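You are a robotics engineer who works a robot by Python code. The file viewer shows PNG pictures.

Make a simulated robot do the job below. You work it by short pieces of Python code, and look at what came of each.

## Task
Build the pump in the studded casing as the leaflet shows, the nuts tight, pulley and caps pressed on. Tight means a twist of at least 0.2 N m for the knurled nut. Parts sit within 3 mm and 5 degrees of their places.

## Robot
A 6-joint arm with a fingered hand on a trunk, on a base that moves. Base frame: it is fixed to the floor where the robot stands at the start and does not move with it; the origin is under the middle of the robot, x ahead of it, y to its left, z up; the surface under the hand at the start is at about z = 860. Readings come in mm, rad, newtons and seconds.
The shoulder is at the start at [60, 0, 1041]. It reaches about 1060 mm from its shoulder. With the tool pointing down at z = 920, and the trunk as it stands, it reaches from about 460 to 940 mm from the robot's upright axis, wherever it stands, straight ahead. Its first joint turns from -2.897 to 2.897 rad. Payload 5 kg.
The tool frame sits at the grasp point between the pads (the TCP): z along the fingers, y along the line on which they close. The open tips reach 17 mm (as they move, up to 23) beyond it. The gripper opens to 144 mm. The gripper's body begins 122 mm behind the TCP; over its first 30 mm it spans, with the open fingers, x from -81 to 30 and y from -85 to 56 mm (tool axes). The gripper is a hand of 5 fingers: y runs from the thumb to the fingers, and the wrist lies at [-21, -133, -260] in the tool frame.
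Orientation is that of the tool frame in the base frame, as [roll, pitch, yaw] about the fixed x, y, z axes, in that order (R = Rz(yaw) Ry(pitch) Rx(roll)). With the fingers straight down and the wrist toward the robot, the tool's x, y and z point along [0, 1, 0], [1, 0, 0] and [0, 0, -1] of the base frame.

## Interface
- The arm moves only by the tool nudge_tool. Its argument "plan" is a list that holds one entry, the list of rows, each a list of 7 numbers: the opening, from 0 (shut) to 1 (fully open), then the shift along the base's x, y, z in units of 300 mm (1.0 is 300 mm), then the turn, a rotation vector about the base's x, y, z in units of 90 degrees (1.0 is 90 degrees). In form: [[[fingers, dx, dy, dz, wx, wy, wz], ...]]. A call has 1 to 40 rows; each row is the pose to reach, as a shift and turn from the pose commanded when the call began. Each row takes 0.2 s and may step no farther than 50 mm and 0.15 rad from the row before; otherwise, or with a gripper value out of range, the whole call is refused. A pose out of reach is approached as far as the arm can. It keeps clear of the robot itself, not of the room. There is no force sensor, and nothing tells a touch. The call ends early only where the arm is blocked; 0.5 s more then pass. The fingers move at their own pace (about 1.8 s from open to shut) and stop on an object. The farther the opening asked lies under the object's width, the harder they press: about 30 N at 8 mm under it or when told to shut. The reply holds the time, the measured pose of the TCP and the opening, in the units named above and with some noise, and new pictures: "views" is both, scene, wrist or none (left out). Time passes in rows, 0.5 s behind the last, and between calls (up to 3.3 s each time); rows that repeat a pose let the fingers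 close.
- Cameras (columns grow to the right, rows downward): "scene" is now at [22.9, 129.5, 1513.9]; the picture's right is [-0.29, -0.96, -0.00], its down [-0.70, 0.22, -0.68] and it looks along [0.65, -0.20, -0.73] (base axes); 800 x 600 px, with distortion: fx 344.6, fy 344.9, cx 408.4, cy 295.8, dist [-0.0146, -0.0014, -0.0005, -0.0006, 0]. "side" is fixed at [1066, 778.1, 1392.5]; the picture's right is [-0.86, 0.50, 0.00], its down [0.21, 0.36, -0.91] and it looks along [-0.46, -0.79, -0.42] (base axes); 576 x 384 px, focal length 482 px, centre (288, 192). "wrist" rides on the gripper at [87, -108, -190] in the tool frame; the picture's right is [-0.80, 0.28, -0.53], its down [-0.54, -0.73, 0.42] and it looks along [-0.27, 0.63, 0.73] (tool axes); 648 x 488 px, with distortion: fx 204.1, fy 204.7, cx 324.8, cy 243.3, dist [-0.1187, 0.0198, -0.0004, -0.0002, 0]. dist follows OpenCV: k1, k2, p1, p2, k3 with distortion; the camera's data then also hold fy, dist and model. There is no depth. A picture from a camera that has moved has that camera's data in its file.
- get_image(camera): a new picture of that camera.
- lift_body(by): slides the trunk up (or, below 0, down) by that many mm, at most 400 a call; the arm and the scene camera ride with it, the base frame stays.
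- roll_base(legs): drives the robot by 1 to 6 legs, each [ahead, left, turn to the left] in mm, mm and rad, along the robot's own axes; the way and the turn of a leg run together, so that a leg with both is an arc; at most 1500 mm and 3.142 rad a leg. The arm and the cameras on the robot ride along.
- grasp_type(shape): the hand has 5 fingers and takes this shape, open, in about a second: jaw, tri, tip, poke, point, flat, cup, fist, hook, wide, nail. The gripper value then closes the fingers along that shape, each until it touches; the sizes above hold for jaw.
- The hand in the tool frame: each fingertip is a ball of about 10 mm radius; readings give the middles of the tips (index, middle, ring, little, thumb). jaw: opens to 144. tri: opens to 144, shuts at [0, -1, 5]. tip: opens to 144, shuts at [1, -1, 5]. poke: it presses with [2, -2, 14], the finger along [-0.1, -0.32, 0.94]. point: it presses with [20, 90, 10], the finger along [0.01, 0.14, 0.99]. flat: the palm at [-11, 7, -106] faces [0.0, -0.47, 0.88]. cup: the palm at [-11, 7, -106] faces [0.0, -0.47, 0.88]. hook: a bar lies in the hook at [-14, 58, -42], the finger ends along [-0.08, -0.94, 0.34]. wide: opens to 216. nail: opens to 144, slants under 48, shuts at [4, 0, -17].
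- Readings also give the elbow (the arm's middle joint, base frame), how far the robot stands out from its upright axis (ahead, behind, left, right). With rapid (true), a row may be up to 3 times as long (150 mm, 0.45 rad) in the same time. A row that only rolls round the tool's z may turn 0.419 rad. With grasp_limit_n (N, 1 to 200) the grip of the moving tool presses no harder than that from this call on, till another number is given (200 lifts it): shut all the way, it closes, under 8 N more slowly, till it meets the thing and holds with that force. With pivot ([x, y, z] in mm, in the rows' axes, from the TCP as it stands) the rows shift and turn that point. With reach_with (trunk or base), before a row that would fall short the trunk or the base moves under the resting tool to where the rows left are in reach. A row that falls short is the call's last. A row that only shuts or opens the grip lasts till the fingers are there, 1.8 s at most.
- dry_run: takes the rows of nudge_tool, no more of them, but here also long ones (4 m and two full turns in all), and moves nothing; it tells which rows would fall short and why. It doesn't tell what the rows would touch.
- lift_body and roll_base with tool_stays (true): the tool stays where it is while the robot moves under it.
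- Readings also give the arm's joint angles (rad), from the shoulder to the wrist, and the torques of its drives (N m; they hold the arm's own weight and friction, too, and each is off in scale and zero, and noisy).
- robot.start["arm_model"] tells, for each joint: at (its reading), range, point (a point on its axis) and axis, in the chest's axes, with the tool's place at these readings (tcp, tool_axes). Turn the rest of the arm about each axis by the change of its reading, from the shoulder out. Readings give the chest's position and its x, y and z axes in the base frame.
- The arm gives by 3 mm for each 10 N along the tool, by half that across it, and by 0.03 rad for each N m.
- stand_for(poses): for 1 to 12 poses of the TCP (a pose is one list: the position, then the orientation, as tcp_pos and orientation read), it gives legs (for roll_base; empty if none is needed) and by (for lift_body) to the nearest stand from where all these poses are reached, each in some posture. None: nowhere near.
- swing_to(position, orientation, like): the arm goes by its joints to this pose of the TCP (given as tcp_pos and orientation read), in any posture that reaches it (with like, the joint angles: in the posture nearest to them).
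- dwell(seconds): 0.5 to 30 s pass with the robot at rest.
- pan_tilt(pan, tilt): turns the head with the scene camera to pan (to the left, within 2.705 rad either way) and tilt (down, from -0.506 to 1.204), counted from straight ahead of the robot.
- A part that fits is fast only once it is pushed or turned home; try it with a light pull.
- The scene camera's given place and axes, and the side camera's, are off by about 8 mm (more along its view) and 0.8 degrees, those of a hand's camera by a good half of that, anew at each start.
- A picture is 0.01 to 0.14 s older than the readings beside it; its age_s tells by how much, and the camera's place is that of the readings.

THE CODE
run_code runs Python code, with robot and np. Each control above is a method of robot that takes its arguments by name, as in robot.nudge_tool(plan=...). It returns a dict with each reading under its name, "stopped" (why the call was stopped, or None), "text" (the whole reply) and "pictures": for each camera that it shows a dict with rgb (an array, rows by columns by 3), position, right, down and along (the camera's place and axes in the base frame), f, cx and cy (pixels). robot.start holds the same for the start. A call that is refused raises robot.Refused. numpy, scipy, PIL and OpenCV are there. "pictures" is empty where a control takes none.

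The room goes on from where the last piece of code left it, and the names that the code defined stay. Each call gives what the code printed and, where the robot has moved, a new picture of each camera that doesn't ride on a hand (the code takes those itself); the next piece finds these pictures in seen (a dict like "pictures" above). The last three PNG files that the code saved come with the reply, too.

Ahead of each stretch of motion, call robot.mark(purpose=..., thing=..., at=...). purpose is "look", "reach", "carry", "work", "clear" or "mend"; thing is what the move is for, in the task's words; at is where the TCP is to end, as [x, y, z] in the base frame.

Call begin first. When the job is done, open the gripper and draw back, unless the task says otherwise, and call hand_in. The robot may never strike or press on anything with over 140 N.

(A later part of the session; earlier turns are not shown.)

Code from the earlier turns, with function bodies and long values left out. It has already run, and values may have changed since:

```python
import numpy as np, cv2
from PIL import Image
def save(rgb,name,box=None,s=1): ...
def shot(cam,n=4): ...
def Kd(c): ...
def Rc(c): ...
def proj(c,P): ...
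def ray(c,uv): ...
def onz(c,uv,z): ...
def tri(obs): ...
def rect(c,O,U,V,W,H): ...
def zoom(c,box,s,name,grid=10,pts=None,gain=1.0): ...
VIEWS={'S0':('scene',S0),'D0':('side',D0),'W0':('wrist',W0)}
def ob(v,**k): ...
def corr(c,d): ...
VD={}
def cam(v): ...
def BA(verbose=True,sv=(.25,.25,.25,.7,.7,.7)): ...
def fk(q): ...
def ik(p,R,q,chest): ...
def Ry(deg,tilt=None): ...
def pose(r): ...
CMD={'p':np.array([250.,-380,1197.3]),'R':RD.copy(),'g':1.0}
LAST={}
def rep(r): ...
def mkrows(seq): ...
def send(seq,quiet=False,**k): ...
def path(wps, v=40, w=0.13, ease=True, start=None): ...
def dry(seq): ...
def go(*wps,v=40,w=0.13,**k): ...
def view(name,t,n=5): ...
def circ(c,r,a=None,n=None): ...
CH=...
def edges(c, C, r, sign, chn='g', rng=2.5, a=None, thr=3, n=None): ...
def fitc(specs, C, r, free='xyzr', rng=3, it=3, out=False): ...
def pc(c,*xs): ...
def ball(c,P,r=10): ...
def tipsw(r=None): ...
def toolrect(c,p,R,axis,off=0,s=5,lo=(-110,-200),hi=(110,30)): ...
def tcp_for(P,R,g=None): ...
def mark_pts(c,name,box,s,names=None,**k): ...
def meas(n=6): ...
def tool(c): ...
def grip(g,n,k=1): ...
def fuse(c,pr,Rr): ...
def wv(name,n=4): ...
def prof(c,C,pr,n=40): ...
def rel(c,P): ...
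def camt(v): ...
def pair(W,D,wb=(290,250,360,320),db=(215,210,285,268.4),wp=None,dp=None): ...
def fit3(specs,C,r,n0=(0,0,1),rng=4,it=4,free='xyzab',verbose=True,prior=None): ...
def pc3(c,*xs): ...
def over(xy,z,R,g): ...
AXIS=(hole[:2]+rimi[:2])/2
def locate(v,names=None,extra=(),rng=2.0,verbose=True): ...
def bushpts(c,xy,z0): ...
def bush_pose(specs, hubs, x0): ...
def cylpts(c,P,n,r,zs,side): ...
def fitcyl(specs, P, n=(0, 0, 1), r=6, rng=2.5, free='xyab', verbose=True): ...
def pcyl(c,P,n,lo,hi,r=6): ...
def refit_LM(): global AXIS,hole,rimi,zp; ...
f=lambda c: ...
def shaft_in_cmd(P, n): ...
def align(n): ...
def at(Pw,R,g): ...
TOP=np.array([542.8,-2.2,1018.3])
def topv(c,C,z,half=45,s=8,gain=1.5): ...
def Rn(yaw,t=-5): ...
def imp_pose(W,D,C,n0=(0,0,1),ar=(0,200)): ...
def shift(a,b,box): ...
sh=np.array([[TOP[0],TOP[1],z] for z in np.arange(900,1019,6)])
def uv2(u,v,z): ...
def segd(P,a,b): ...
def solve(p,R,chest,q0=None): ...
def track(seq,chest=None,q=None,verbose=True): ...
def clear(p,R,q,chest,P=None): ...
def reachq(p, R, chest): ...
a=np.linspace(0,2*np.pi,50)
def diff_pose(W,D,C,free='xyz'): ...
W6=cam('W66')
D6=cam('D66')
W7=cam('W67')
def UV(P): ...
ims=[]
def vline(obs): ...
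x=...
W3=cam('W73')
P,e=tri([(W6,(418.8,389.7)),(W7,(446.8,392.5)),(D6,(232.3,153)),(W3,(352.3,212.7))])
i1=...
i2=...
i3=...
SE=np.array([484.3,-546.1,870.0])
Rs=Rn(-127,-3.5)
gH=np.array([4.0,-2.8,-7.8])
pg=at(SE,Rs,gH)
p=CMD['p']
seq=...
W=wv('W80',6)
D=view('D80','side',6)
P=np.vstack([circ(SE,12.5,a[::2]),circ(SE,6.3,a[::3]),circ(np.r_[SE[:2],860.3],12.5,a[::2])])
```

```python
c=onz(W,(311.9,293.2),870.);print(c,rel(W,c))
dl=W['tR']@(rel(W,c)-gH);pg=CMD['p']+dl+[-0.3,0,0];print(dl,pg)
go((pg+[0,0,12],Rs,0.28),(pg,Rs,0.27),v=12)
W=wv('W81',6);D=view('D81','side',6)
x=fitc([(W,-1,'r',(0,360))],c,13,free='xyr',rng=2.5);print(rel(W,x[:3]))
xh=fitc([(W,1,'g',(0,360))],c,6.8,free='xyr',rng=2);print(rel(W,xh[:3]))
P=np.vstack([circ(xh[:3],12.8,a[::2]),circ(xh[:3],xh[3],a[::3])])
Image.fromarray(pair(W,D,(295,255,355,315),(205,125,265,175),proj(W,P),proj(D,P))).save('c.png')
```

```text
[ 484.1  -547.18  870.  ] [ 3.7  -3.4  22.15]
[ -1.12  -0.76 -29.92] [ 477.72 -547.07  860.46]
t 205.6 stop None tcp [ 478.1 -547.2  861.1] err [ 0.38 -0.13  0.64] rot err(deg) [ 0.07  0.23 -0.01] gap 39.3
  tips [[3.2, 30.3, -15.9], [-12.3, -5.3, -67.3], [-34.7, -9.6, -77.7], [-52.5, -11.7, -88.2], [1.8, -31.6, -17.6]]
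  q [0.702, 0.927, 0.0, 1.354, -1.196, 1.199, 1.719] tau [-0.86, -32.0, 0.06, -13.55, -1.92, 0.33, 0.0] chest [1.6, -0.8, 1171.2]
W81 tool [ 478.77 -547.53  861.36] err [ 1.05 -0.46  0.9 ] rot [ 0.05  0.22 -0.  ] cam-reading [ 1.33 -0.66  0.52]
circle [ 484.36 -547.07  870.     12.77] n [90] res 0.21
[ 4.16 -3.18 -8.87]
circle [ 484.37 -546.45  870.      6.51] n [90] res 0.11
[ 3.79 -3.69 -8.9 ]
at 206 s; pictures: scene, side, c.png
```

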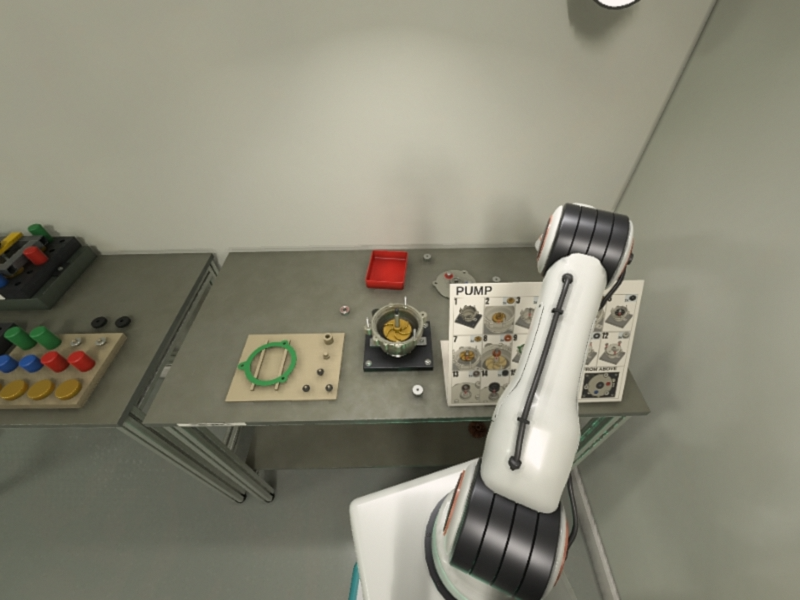

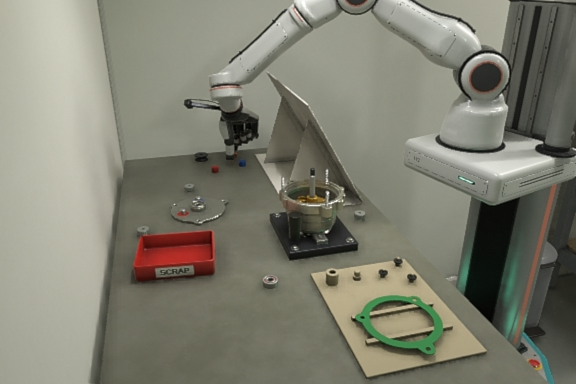

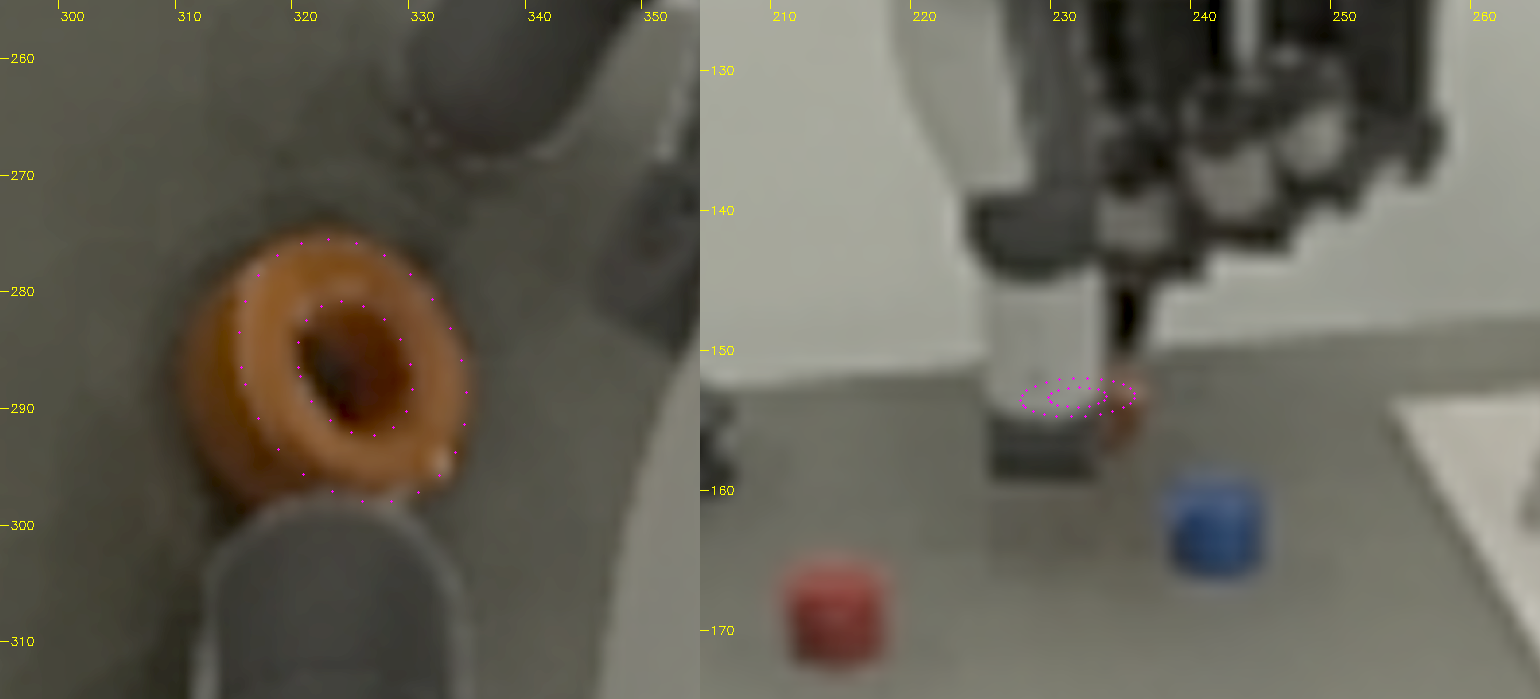

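```python
p=CMD['p']+[0,0,0.6]
send([(p,Rs,0)]*4,grasp_limit_n=10)
robot.mark(purpose='carry',thing='seal ring',at=[540.,-7.,972.])
send([(p+[0,0,z],Rs,0) for z in (2,5,10,17,25)],grasp_limit_n=10)
W=wv('W82',6);D=view('D82','side',6)
def ring_pose(W,D,C,ro=12.8,ch_='r',sg=-1):
    sp=[(W,sg,ch_,(0,360),8)]
    F=fit3(sp,C,ro,rng=2.5,free='xy');print('top in tool',rel(W,F[0]));return F
F=ring_pose(W,D,W['tp']+W['tR']@np.array([4,-3,-7.5]))
P=np.vstack([circ(F[0],12.8,a[::2]),circ(F[0],6.5,a[::3]),circ(F[0]-[0,0,9.7],12.8,a[::2])])
Image.fromarray(pair(W,D,(295,255,355,315),(205,125,265,175),proj(W,P),proj(D,P))).save('b.png')
```

```text
t 208.1 stop None tcp [ 478.8 -547.1  861.9] err [ 1.08 -0.03  0.84] rot err(deg) [ 0.03  0.19 -0.07] gap 15.3
  tips [[2.8, 16.7, -15.6], [-11.6, -4.3, -80.7], [-35.1, -8.6, -91.4], [-52.1, -7.9, -98.9], [3.9, -22.6, -17.2]]
  q [0.702, 0.925, 0.0, 1.36, -1.196, 1.199, 1.721] tau [-0.19, -32.55, -0.12, -13.04, -1.95, 0.37, -0.01] chest [1.6, -0.8, 1171.1]
t 209.5 stop None tcp [ 477.9 -546.4  888. ] err [0.18 0.67 1.94] rot err(deg) [ 0.03  0.19 -0.07] gap 15.2
  tips [[2.8, 16.7, -15.6], [-12.3, -2.9, -83.6], [-36.2, -5.9, -92.8], [-51.8, -7.7, -100.0], [3.9, -22.6, -17.2]]
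  q [0.702, 0.88, 0.0, 1.37, -1.189, 1.225, 1.681] tau [-0.46, -31.82, -0.1, -13.47, -1.94, 0.41, -0.03] chest [1.5, -0.8, 1171.1]
W82 tool [ 478.24 -547.06  887.68] err [0.53 0.01 1.62] rot [-0.01  0.17 -0.04] cam-reading [ 0.69 -1.32 -0.64]
centre [ 483.55 -547.52  894.97] r 12.8 tilt x,y deg [0. 0.] n [39] res 0.2
top in tool [ 4.5  -2.36 -7.46]
at 209 s; pictures: scene, side, b.png
```

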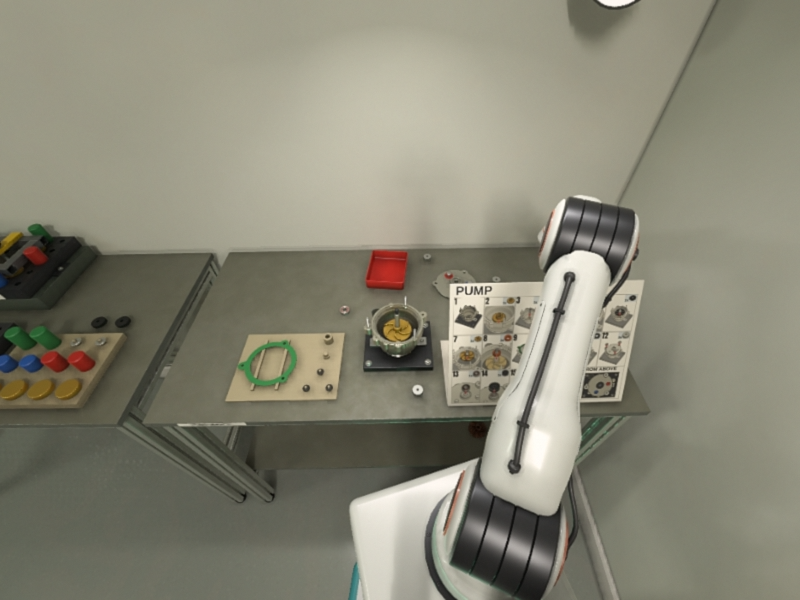

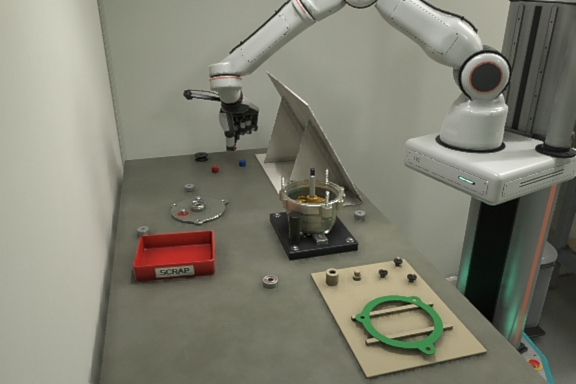

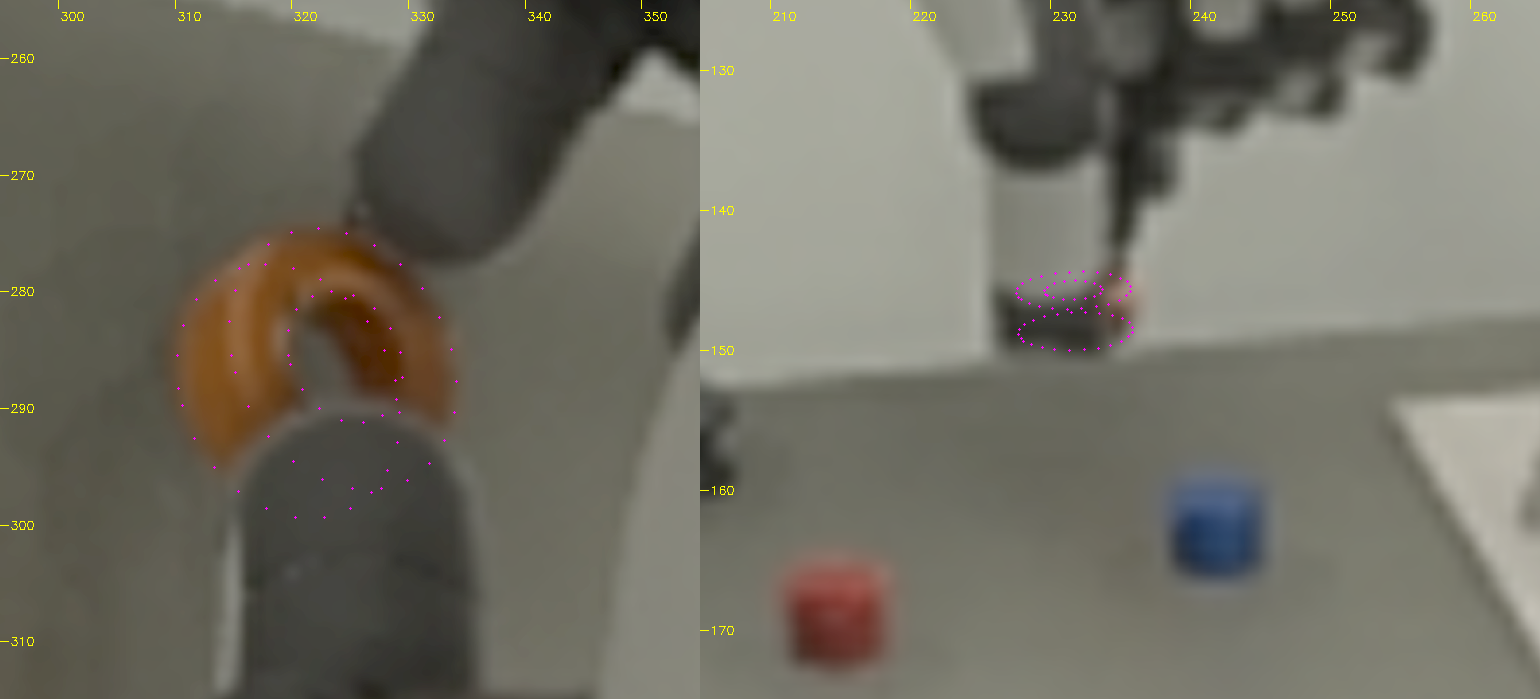

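```python
gI=rel(W,F[0]-[0,0,9.7])  # bottom centre
R8=Rn(-20,-3.5)
pT=at(TOP+[0,0,8],R8,gI);print(pT,gI)
p=CMD['p']
seq=path([((p[0]+25,p[1]+22,935),None,0),((615,-370,1000),Rn(-115,-3.5),0),((672,-140,1045),Rn(-75,-3.5),0),((595,-15,1046),Rn(-33,-3.5),0),(pT,R8,0)],v=40)
track(seq+[(pT-[0,0,z],R8,0) for z in (30,60)])
robot.mark(purpose='carry',thing='seal ring',at=[float(x) for x in pT])
send(seq,grasp_limit_n=10)
W=wv('W83');W=locate('W83');D=view('D83','side',8);S=view('S83','scene');S=locate('S83',['wFL','wFR','nut1','bear'],rng=2.5)
F=ring_pose(W,D,W['tp']+W['tR']@gI+[0,0,9.7])
cy=fitcyl([(D,975,1003),(S,960,990)],np.r_[TOP[:2],1000],free='xy')
P=np.vstack([circ(F[0],12.8,a[::2]),circ(F[0],6.5,a[::3]),circ(F[0]-[0,0,9.7],12.8,a[::2]),sh])
Image.fromarray(pair(W,D,(290,260,350,320),(290,145,335,182.5),proj(W,P),proj(D,P))).save('c.png')
zoom(S,(375,285,420,335),14,'a.png',pts=proj(S,P),gain=1.5);None
```

```text
[ 543.92   -7.42 1028.7 ] [ 4.52 -2.97  2.22]
rows 24 worst clearance (36, 'hand', 22) max joint step 0.34 q end [-0.07  0.05  0.    2.44 -1.69  0.31  1.86]
t 215.0 stop None tcp [ 544.4   -7.9 1029.4] err [ 0.48 -0.48  0.7 ] rot err(deg) [-0.11  0.19  0.07] gap 14.8
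  tips [[2.8, 16.7, -15.6], [-12.3, -2.9, -83.6], [-36.2, -5.9, -92.8], [-51.8, -7.7, -100.0], [3.9, -22.6, -17.2]]
  q [-0.065, -0.091, 0.0, 2.395, -1.087, 0.367, 1.203] tau [0.16, -14.96, 0.25, -15.65, -0.64, -0.85, 0.03] chest [1.2, 0.3, 1171.1]
W83 tool [ 544.04   -8.26 1028.67] err [ 0.12 -0.85 -0.03] rot [-0.11  0.21  0.  ] cam-reading [-0.72 -0.73 -1.46]
W83 located by 5 d [-0.08  0.06 -1.53  3.13  1.87  3.4 ] res 0.11 tool [ 543.17   -7.48 1029.65] err [-0.75 -0.06  0.96]
S83 located by 4 d [ 0.9  -0.07 -1.16  0.38  0.05  3.79] res 0.11
centre [ 543.18   -2.42 1036.95] r 12.8 tilt x,y deg [0. 0.] n [52] res 0.2
top in tool [ 4.74 -1.29 -7.4 ]
axis at 1000.0 [545.01   0.9 ] tilt [0. 0.] r 6.0 [13, 15, 14, 6] res 0.21
at 215 s; pictures: scene, side, c.png, a.png
```

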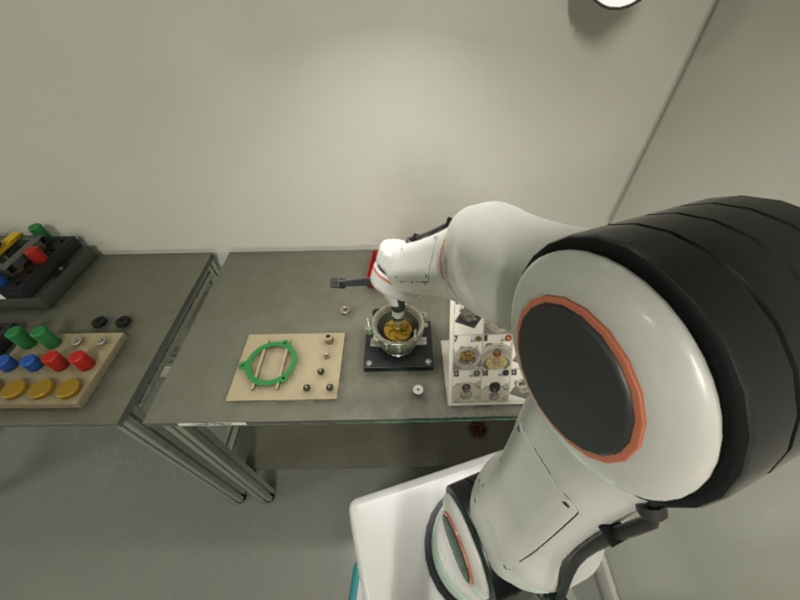

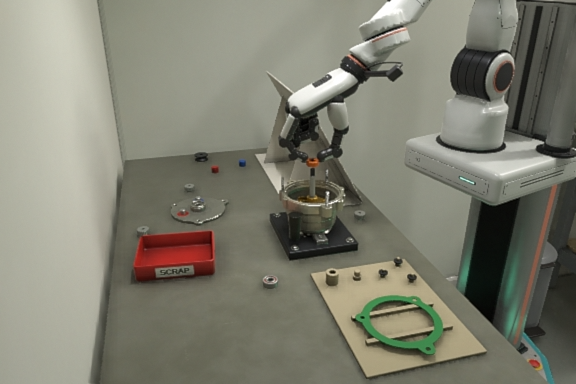

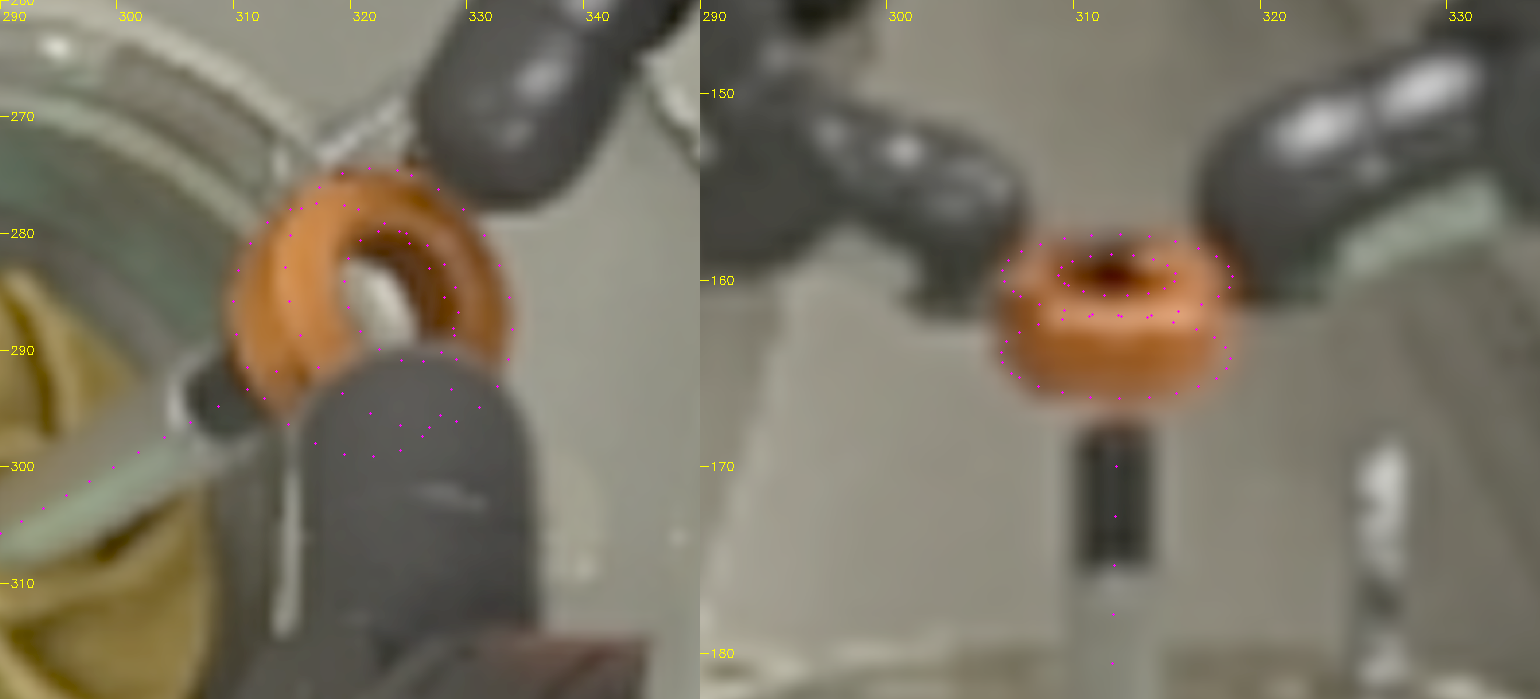

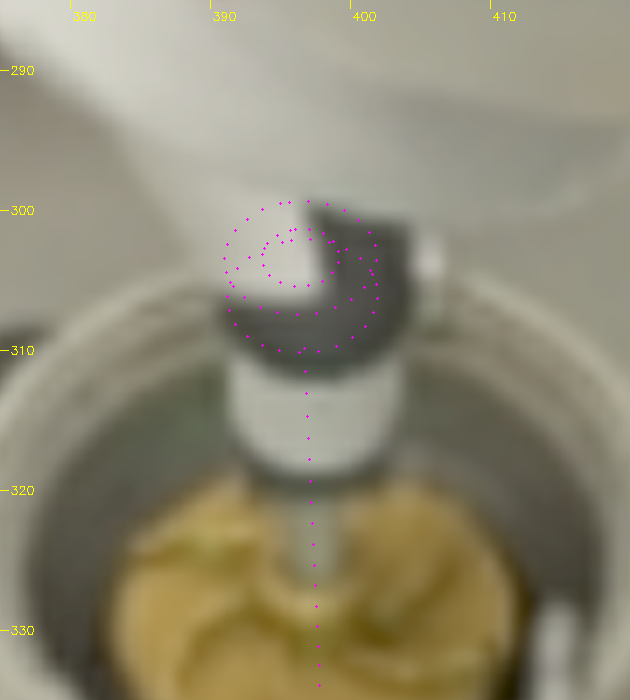

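```python
p0=CMD['p']+np.array([-0.4,0.2,0]);R9=CMD['R']
robot.mark(purpose='carry',thing='seal ring',at=[float(p0[0]),float(p0[1]),969.])
go((p0+[0,0,-5],R9,0),(p0+[0,0,-29],R9,0),v=6,grasp_limit_n=10)
W=wv('W84');W=locate('W84',['wFL','wFR','nut1','bear']);D=view('D84','side')
F=ring_pose(W,D,W['tp']+W['tR']@gI+[0,0,9.7])
Image.fromarray(pair(W,D,(290,260,350,320),(285,155,345,205))).save('b.png')
```

```text
t 216.7 stop None tcp [ 544.1   -9.9 1000.2] err [ 0.58 -2.68  0.5 ] rot err(deg) [-0.02  0.1  -0.1 ] gap 13.7
  tips [[4.1, 16.9, -14.9], [-12.3, -2.9, -83.6], [-36.2, -5.9, -92.8], [-51.8, -7.7, -100.0], [4.9, -20.2, -17.0]]
  q [-0.065, -0.026, 0.0, 2.417, -1.33, 0.323, 1.478] tau [-0.18, -15.79, -0.17, -14.09, -0.71, -0.29, 0.01] chest [1.3, 0.3, 1171.1]
W84 tool [544.23  -8.64 999.72] err [ 0.71 -1.42  0.02] rot [-0.    0.14 -0.09] cam-reading [ 0.26  2.52 -0.96]
W84 located by 4 d [-0.14 -0.62 -0.87  0.27  0.06 -0.01] res 0.1 tool [ 544.29   -7.93 1000.54] err [ 0.77 -0.72  0.84]
centre [ 544.11   -0.92 1007.84] r 12.8 tilt x,y deg [0. 0.] n [36] res 0.21
top in tool [ 6.52 -2.14 -7.45]
at 217 s; pictures: scene, side, b.png
```

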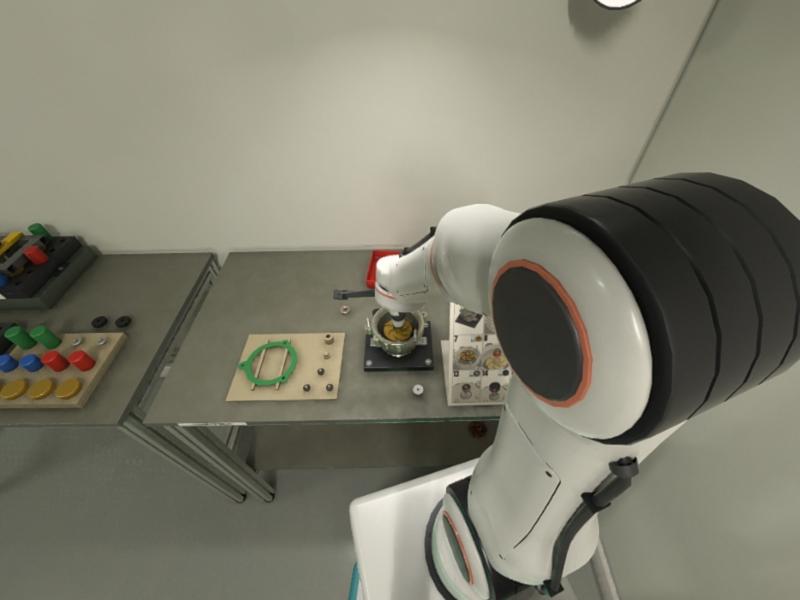

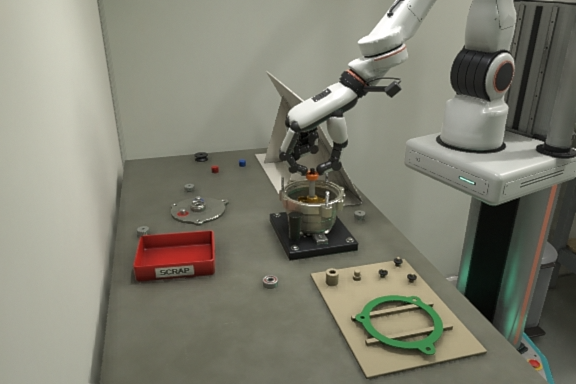

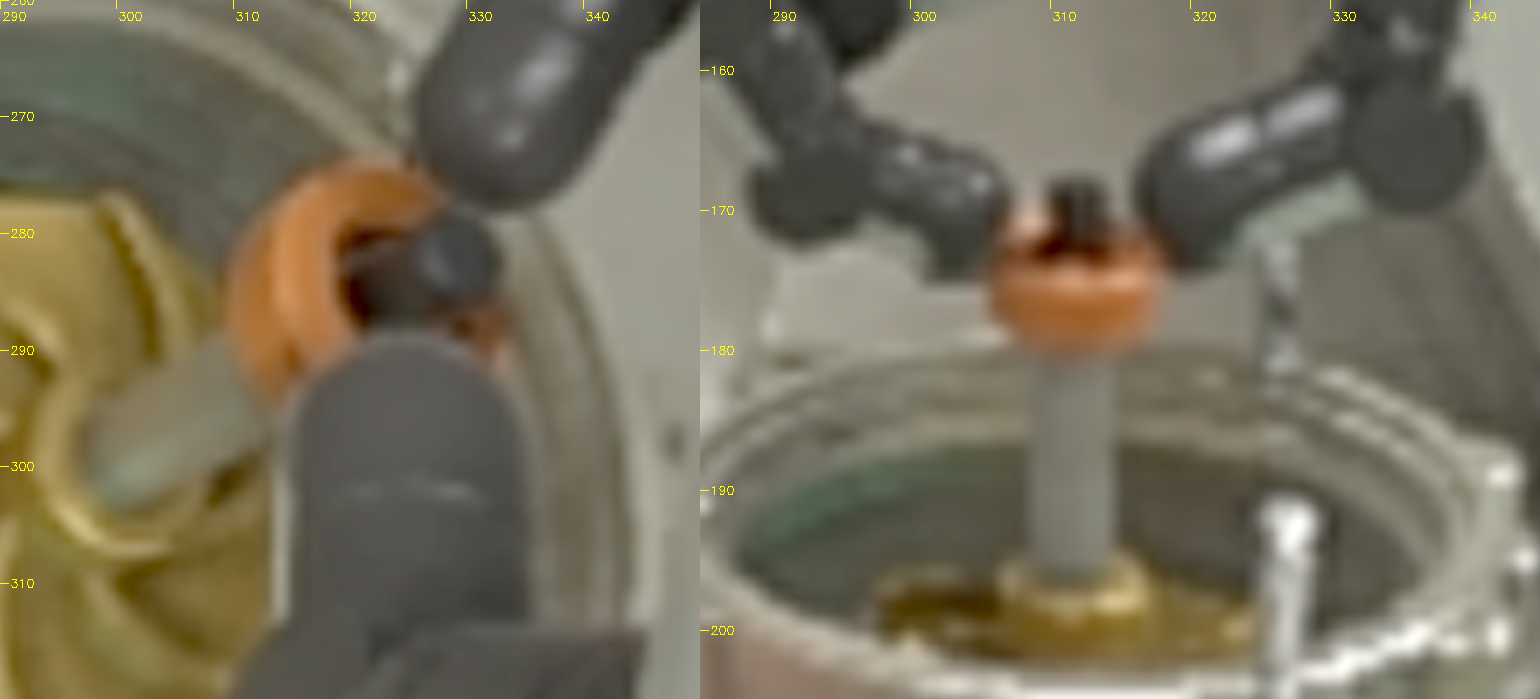

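```python
p1=CMD['p']+np.array([-0.5,0.8,0]);p1[2]=974
go((CMD['p']+[-0.5,0.8,-6],None,0),(p1,None,0),v=8,grasp_limit_n=10,quiet=True)
robot.mark(purpose='clear',thing='seal ring',at=[float(p1[0]),float(p1[1]),1050.])
send([(p1,CMD['R'],0.23)]*1+[(p1+[0,0,2],CMD['R'],0.24)])
W=wv('W85');W=locate('W85',['wFL','wFR','nut1','bear']);D=view('D85','side',8)
P=np.vstack([circ(np.r_[AXIS,961.3],12.8,a[::2]),circ(np.r_[AXIS,951.6],12.8,a[::2])])
Image.fromarray(pair(W,D,(280,255,350,325),(285,165,345,215),proj(W,P),proj(D,P))).save('c.png')
```

```text
t 219.9 stop None tcp [543.9  -8.8 975.7] err [ 0.88 -2.38 -0.3 ] rot err(deg) [ 0.03  0.26 -0.1 ] gap 35.1
  tips [[4.4, 28.3, -15.8], [-12.7, -5.4, -67.2], [-35.2, -10.0, -78.9], [-52.3, -10.7, -88.1], [3.2, -27.7, -16.9]]
  q [-0.066, 0.031, 0.0, 2.435, -1.593, 0.307, 1.761] tau [-0.19, -15.57, 0.13, -13.9, -0.56, 0.38, 0.01] chest [1.3, 0.3, 1171.2]
W85 tool [543.89  -8.35 975.56] err [ 0.87 -1.93 -0.44] rot [ 0.05  0.2  -0.08] cam-reading [-0.03  0.9  -0.29]
W85 located by 4 d [-0.39  0.19 -0.62  2.46  0.12  1.35] res 0.11 tool [543.41  -7.78 975.68] err [ 0.4  -1.36 -0.32]
at 220 s; pictures: scene, side, c.png
```

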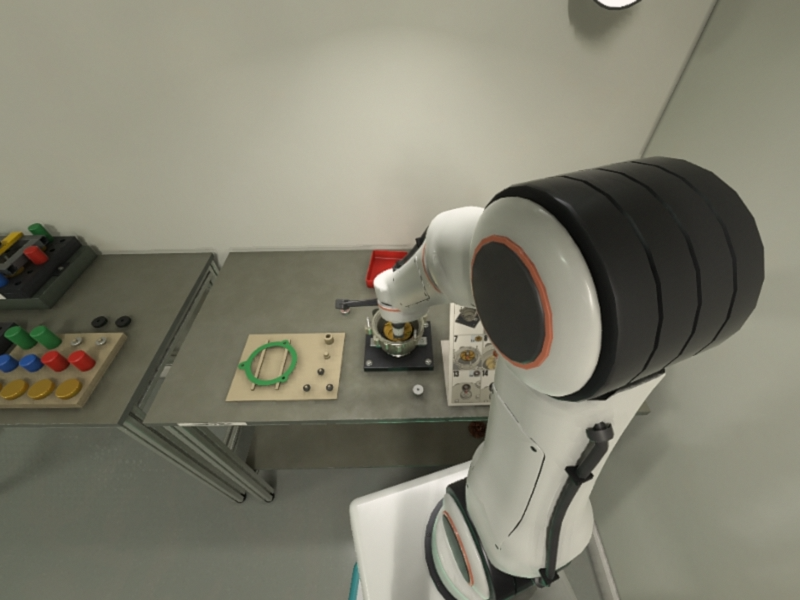

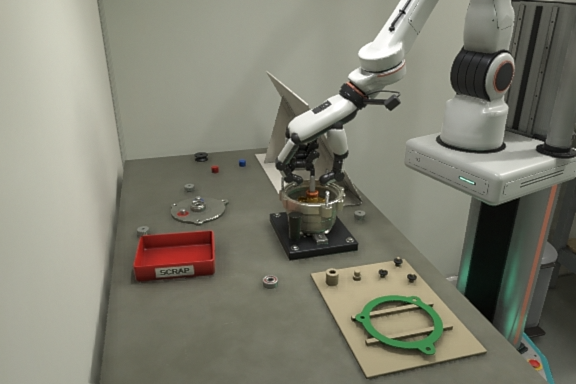

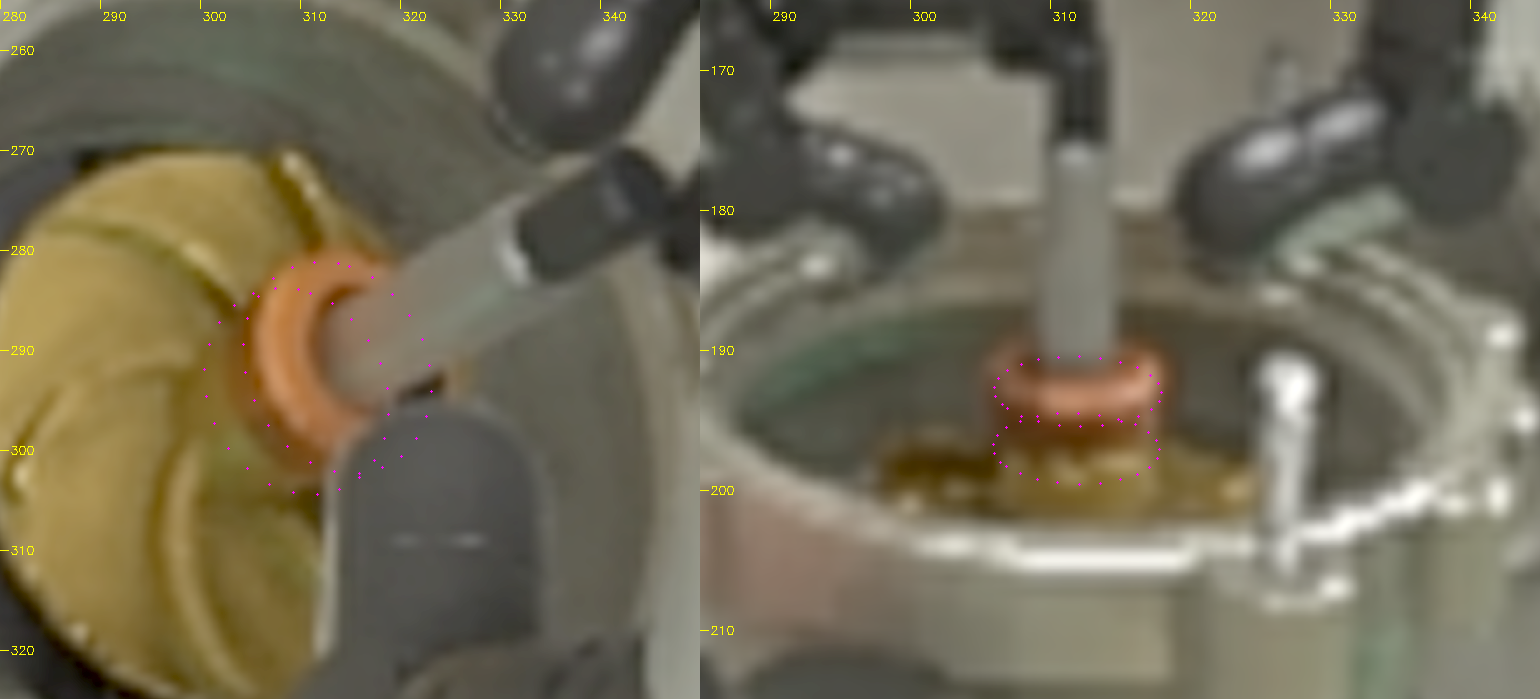

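```python
D=view('D85b','side',20);S=view('S85','scene',10)
x=fitc([(D,-1,'r',(0,360))],np.r_[AXIS,964.],12.8,free='z',rng=2)
x=fitc([(W,-1,'g',(60,220))],np.r_[AXIS,964.],12.8,free='z',rng=2)
i1=zoom(D,(298,184,326,206),30,None,gain=1.5,grid=2)
i2=zoom(cam('D84'),(298,184,326,206),30,None,gain=1.5,grid=2)
Image.fromarray(np.hstack([i1,i2])).save('a.png')
i1=zoom(W,(290,272,330,312),18,None,gain=1.5,grid=5)
i2=zoom(cam('D83'),(298,152,326,174),720/22,None,gain=1.5,grid=2)
Image.fromarray(np.hstack([i1,i2[:720]])).save('b.png')
for z in (950,955,960,965): print(z,proj(D,np.r_[AXIS,z]),proj(D,np.r_[AXIS+12.8*np.array([0.56,0.83]),z]))
```

```text
circle [542.72  -1.69 962.38  12.8 ] n [70] res 0.26
circle [542.72  -1.69 965.09  12.8 ] n [29] res 0.1
950 [311.83 197.66] [311.76 200.23]
955 [311.88 195.56] [311.81 198.1 ]
960 [311.93 193.44] [311.86 195.97]
965 [311.98 191.32] [311.91 193.82]
at 220 s; pictures: a.png, b.png
```

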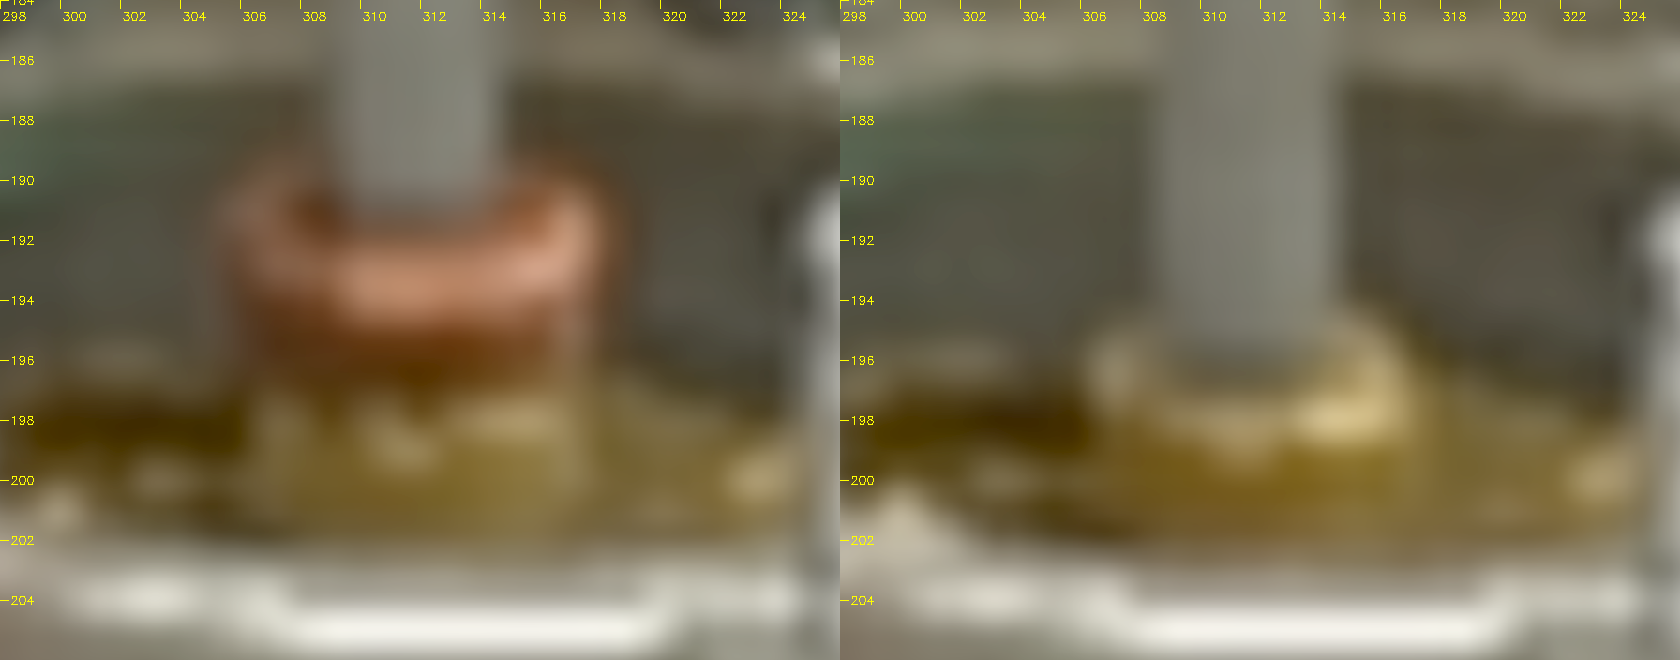

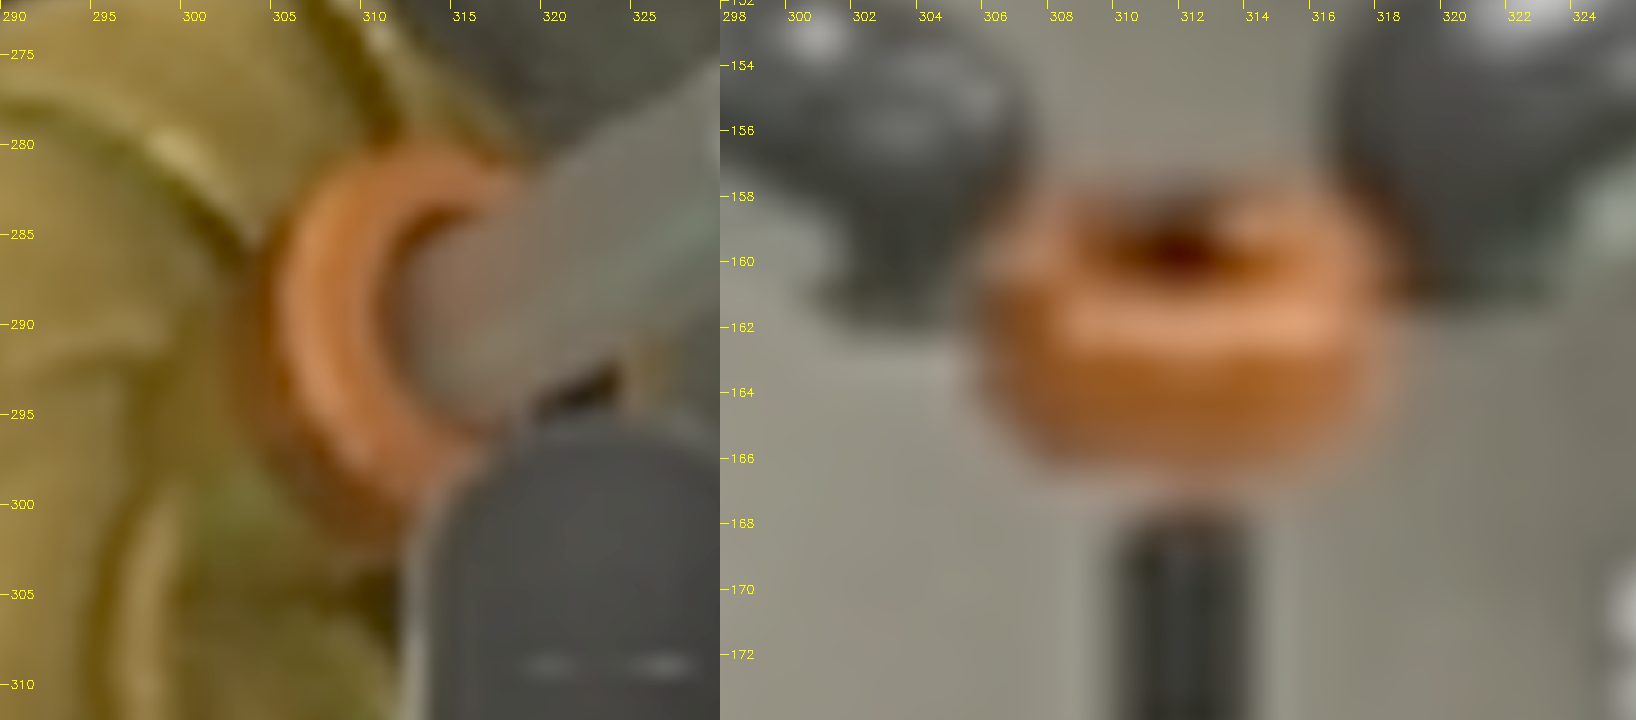

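```python
TL=uv2(501,33,1123);TR=uv2(500,-402,1121);BL=uv2(383,33,864)
best=[]
for k in VIEWS:
    if k[0]=='D': continue
    c=cam(k);C0=(TR+BL)/2;d=C0-c['position']
    if d@c['along']<50: continue
    u=proj(c,np.array([TL,TR,BL,TR+BL-TL]));ar=cv2.contourArea(u[[0,1,3,2]].astype(np.float32))
    if UV(c['position'])[0]<430: best.append((round(ar),k,u.round().tolist()))
best.sort(reverse=True)
for b in best[:14]: print(b)
```

```text
(7569901509568, 'W32', [[13130.0, 19655.0], [-110367237.0, -191876032.0], [274.0, 743.0], [39842.0, 203270.0]])
(3705102328446, 'W33', [[20183.0, 29825.0], [-40872523.0, -70523665.0], [271.0, 773.0], [52867.0, 267520.0]])
(3230410619258, 'W37', [[522.0, 394.0], [439014371.0, 638343830.0], [227.0, 451.0], [3232.0, 19051.0]])
(2924377006991, 'W41', [[527046.0, 426756.0], [-13384960.0, -16786823.0], [399.0, 780.0], [124690.0, 359083.0]])
(120271360758, 'W36', [[490.0, 401.0], [24728586.0, 38371151.0], [223.0, 448.0], [1923.0, 12352.0]])
(13100577029, 'W35', [[478.0, 376.0], [4800729.0, 7285359.0], [226.0, 432.0], [1245.0, 6998.0]])
(62451624, 'W34', [[432.0, 373.0], [80481.0, 138361.0], [226.0, 413.0], [489.0, 2027.0]])
(22110431, 'W38', [[428.0, 411.0], [35247.0, 61950.0], [232.0, 434.0], [493.0, 1789.0]])
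(27580, 'S59', [[456.0, 233.0], [685.0, 232.0], [450.0, 364.0], [647.0, 361.0]])
(27579, 'S2', [[455.0, 233.0], [685.0, 232.0], [450.0, 363.0], [647.0, 361.0]])
(27578, 'S3', [[456.0, 233.0], [685.0, 232.0], [450.0, 364.0], [647.0, 361.0]])
(27567, 'S36', [[455.0, 233.0], [685.0, 232.0], [450.0, 363.0], [647.0, 361.0]])
(27567, 'S1', [[455.0, 233.0], [685.0, 232.0], [450.0, 363.0], [646.0, 361.0]])
(27562, 'S33', [[455.0, 233.0], [685.0, 232.0], [450.0, 363.0], [647.0, 361.0]])
at 220 s; pictures: none, as the robot has not moved
```

```python
c=cam('S59')
O=onz(c,(458,233.5),1123);print(O,UV(O))
ims=[]
for k in ('S59','S2','S3'):
    ims.append(zoom(cam(k),(452,285,592,380),9,None,grid=0,gain=1.0))
Image.fromarray(ims[0]).save('a.png')
o=[]
for k in ('W60','W64','W83','W38'):
    c=cam(k);o.append(rect(c,TL+(BL-TL)*0.35,(TR-TL)*0.6,(BL-TL)*0.65,750,560))
Image.fromarray(np.vstack([np.hstack(o[:2]),np.hstack(o[2:])])).save('c.png')
```

```text
[ 488.34 -109.82 1123.  ] [ 499.6   29.3 1123. ]
at 220 s; pictures: a.png, c.png
```

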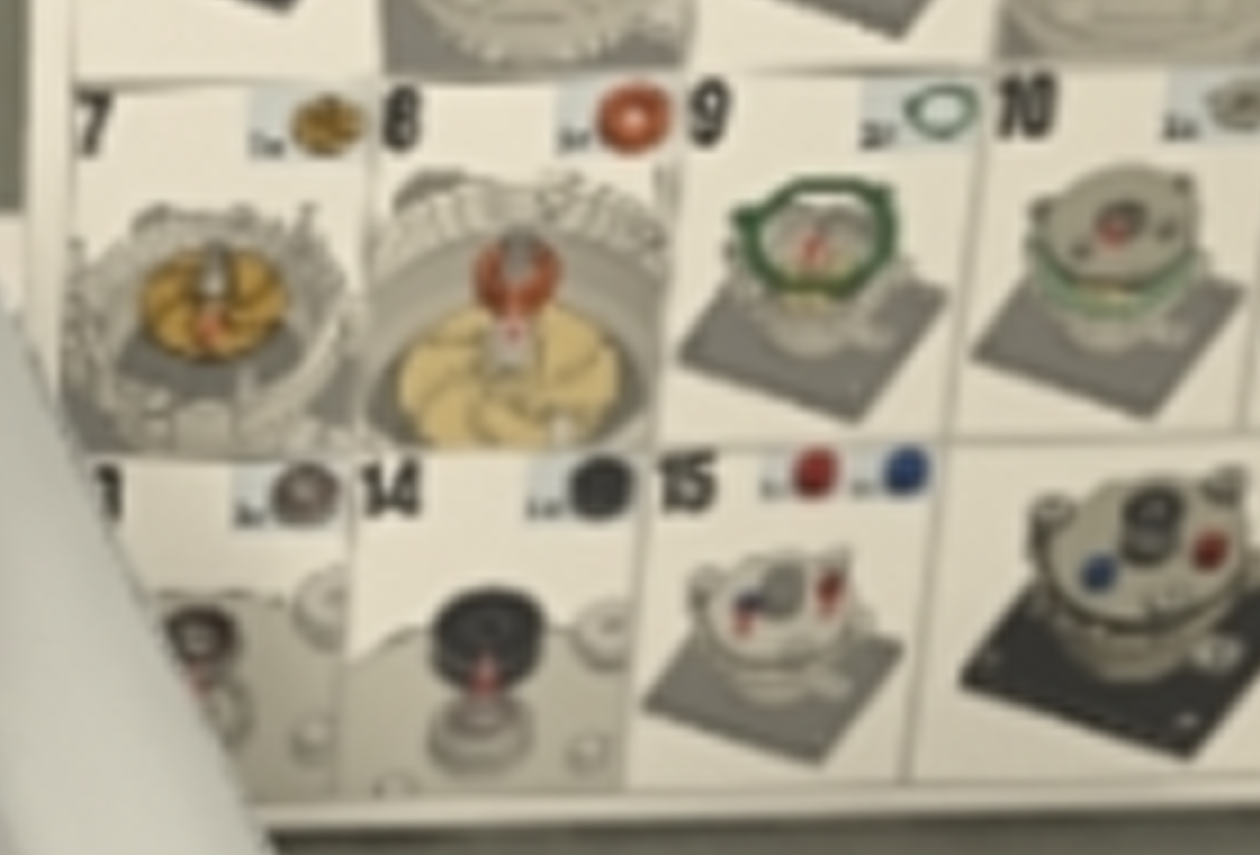

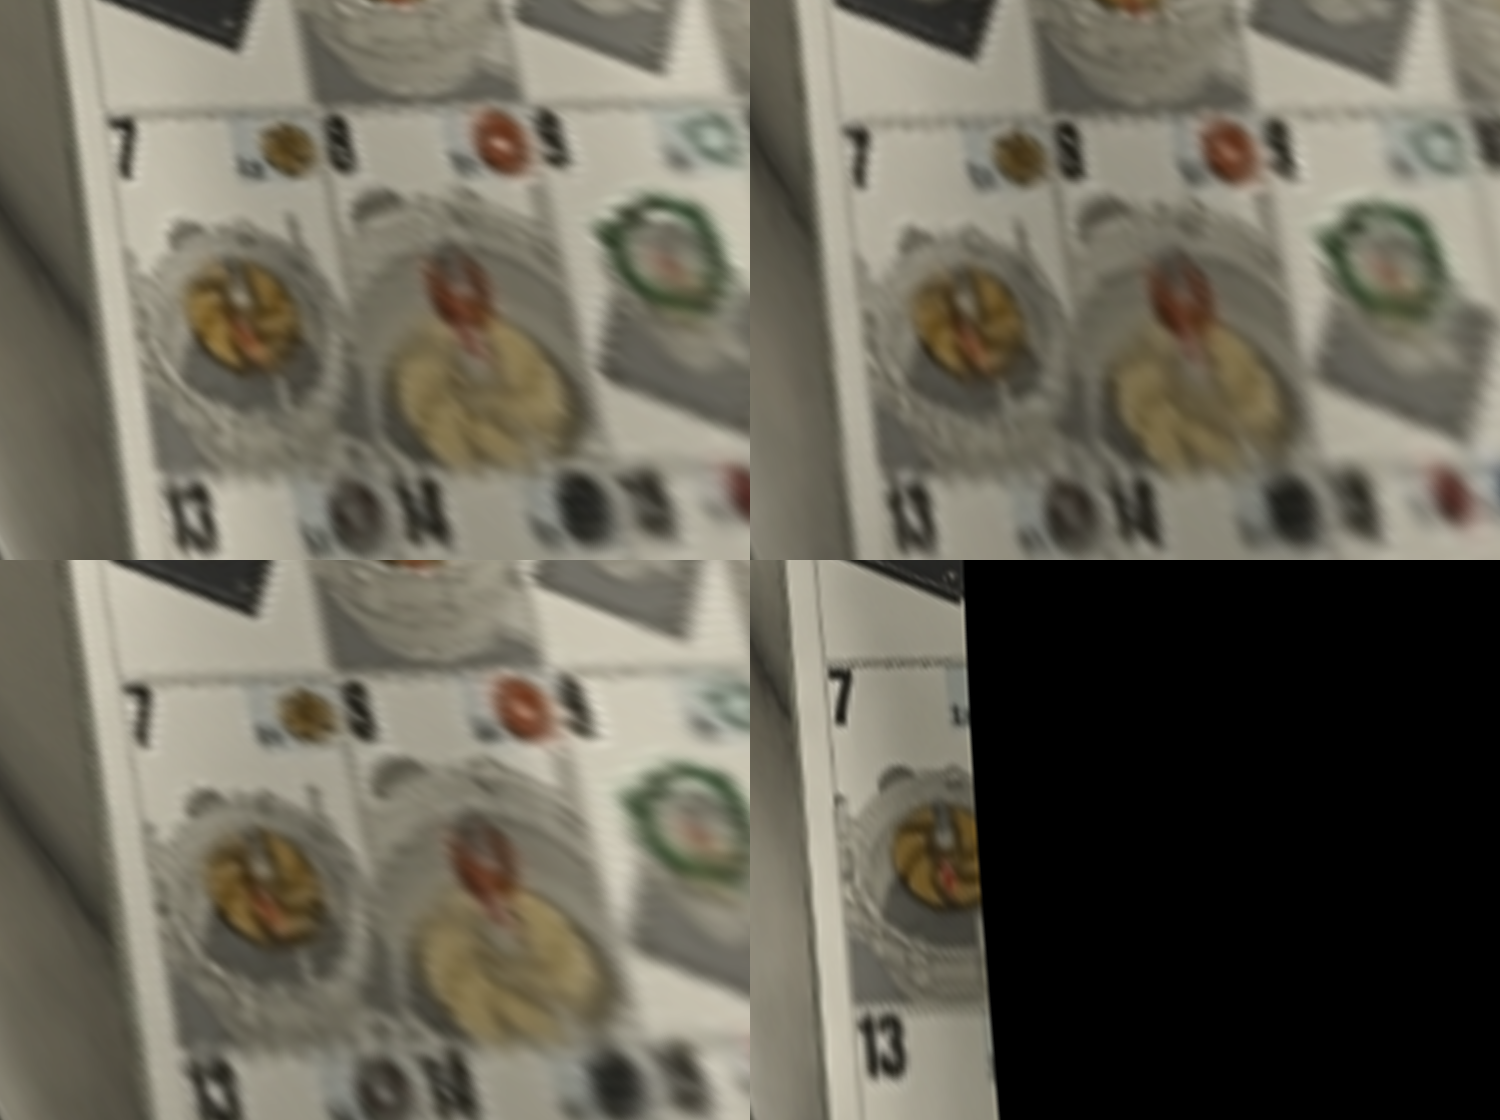

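```python
p2=CMD['p']+np.array([0,1.5,0])
robot.mark(purpose='work',thing='seal ring',at=[float(p2[0]),float(p2[1]),958.])
z=lambda h:np.r_[p2[:2],h]
send([(z(974),R9,0.16),(z(971),R9,0.085),(z(967),R9,0.085),(z(964),R9,0.085),(z(962),R9,0.085)],grasp_limit_n=20)
W=wv('W86');W=locate('W86',['wFL','wFR','nut1','bear']);D=view('D86','side',8)
Image.fromarray(pair(W,D,(280,245,360,325),(280,160,350,218.4),proj(W,P),proj(D,P))).save('b.png')
```

```text
t 221.4 stop None tcp [543.3  -5.2 960.5] err [ 0.28 -0.28 -1.5 ] rot err(deg) [-0.09  0.25  0.02] gap 14.1
  tips [[3.3, 15.9, -15.7], [-12.8, -5.9, -68.3], [-35.0, -9.8, -79.3], [-51.2, -11.7, -87.3], [3.1, -17.7, -18.1]]
  q [-0.073, 0.066, 0.0, 2.442, -1.738, 0.312, 1.913] tau [-0.55, -16.22, -0.24, -12.89, -0.5, 0.77, -0.02] chest [1.3, 0.3, 1171.2]
W86 tool [543.4   -5.42 960.99] err [ 0.38 -0.5  -1.01] rot [-0.05  0.18 -0.03] cam-reading [ 0.19 -0.43  0.98]
W86 located by 4 d [-0.07  0.03 -1.39  2.23  1.97  0.45] res 0.1 tool [542.63  -4.7  961.9 ] err [-0.39  0.22 -0.1 ]
at 221 s; pictures: scene, side, b.png
```

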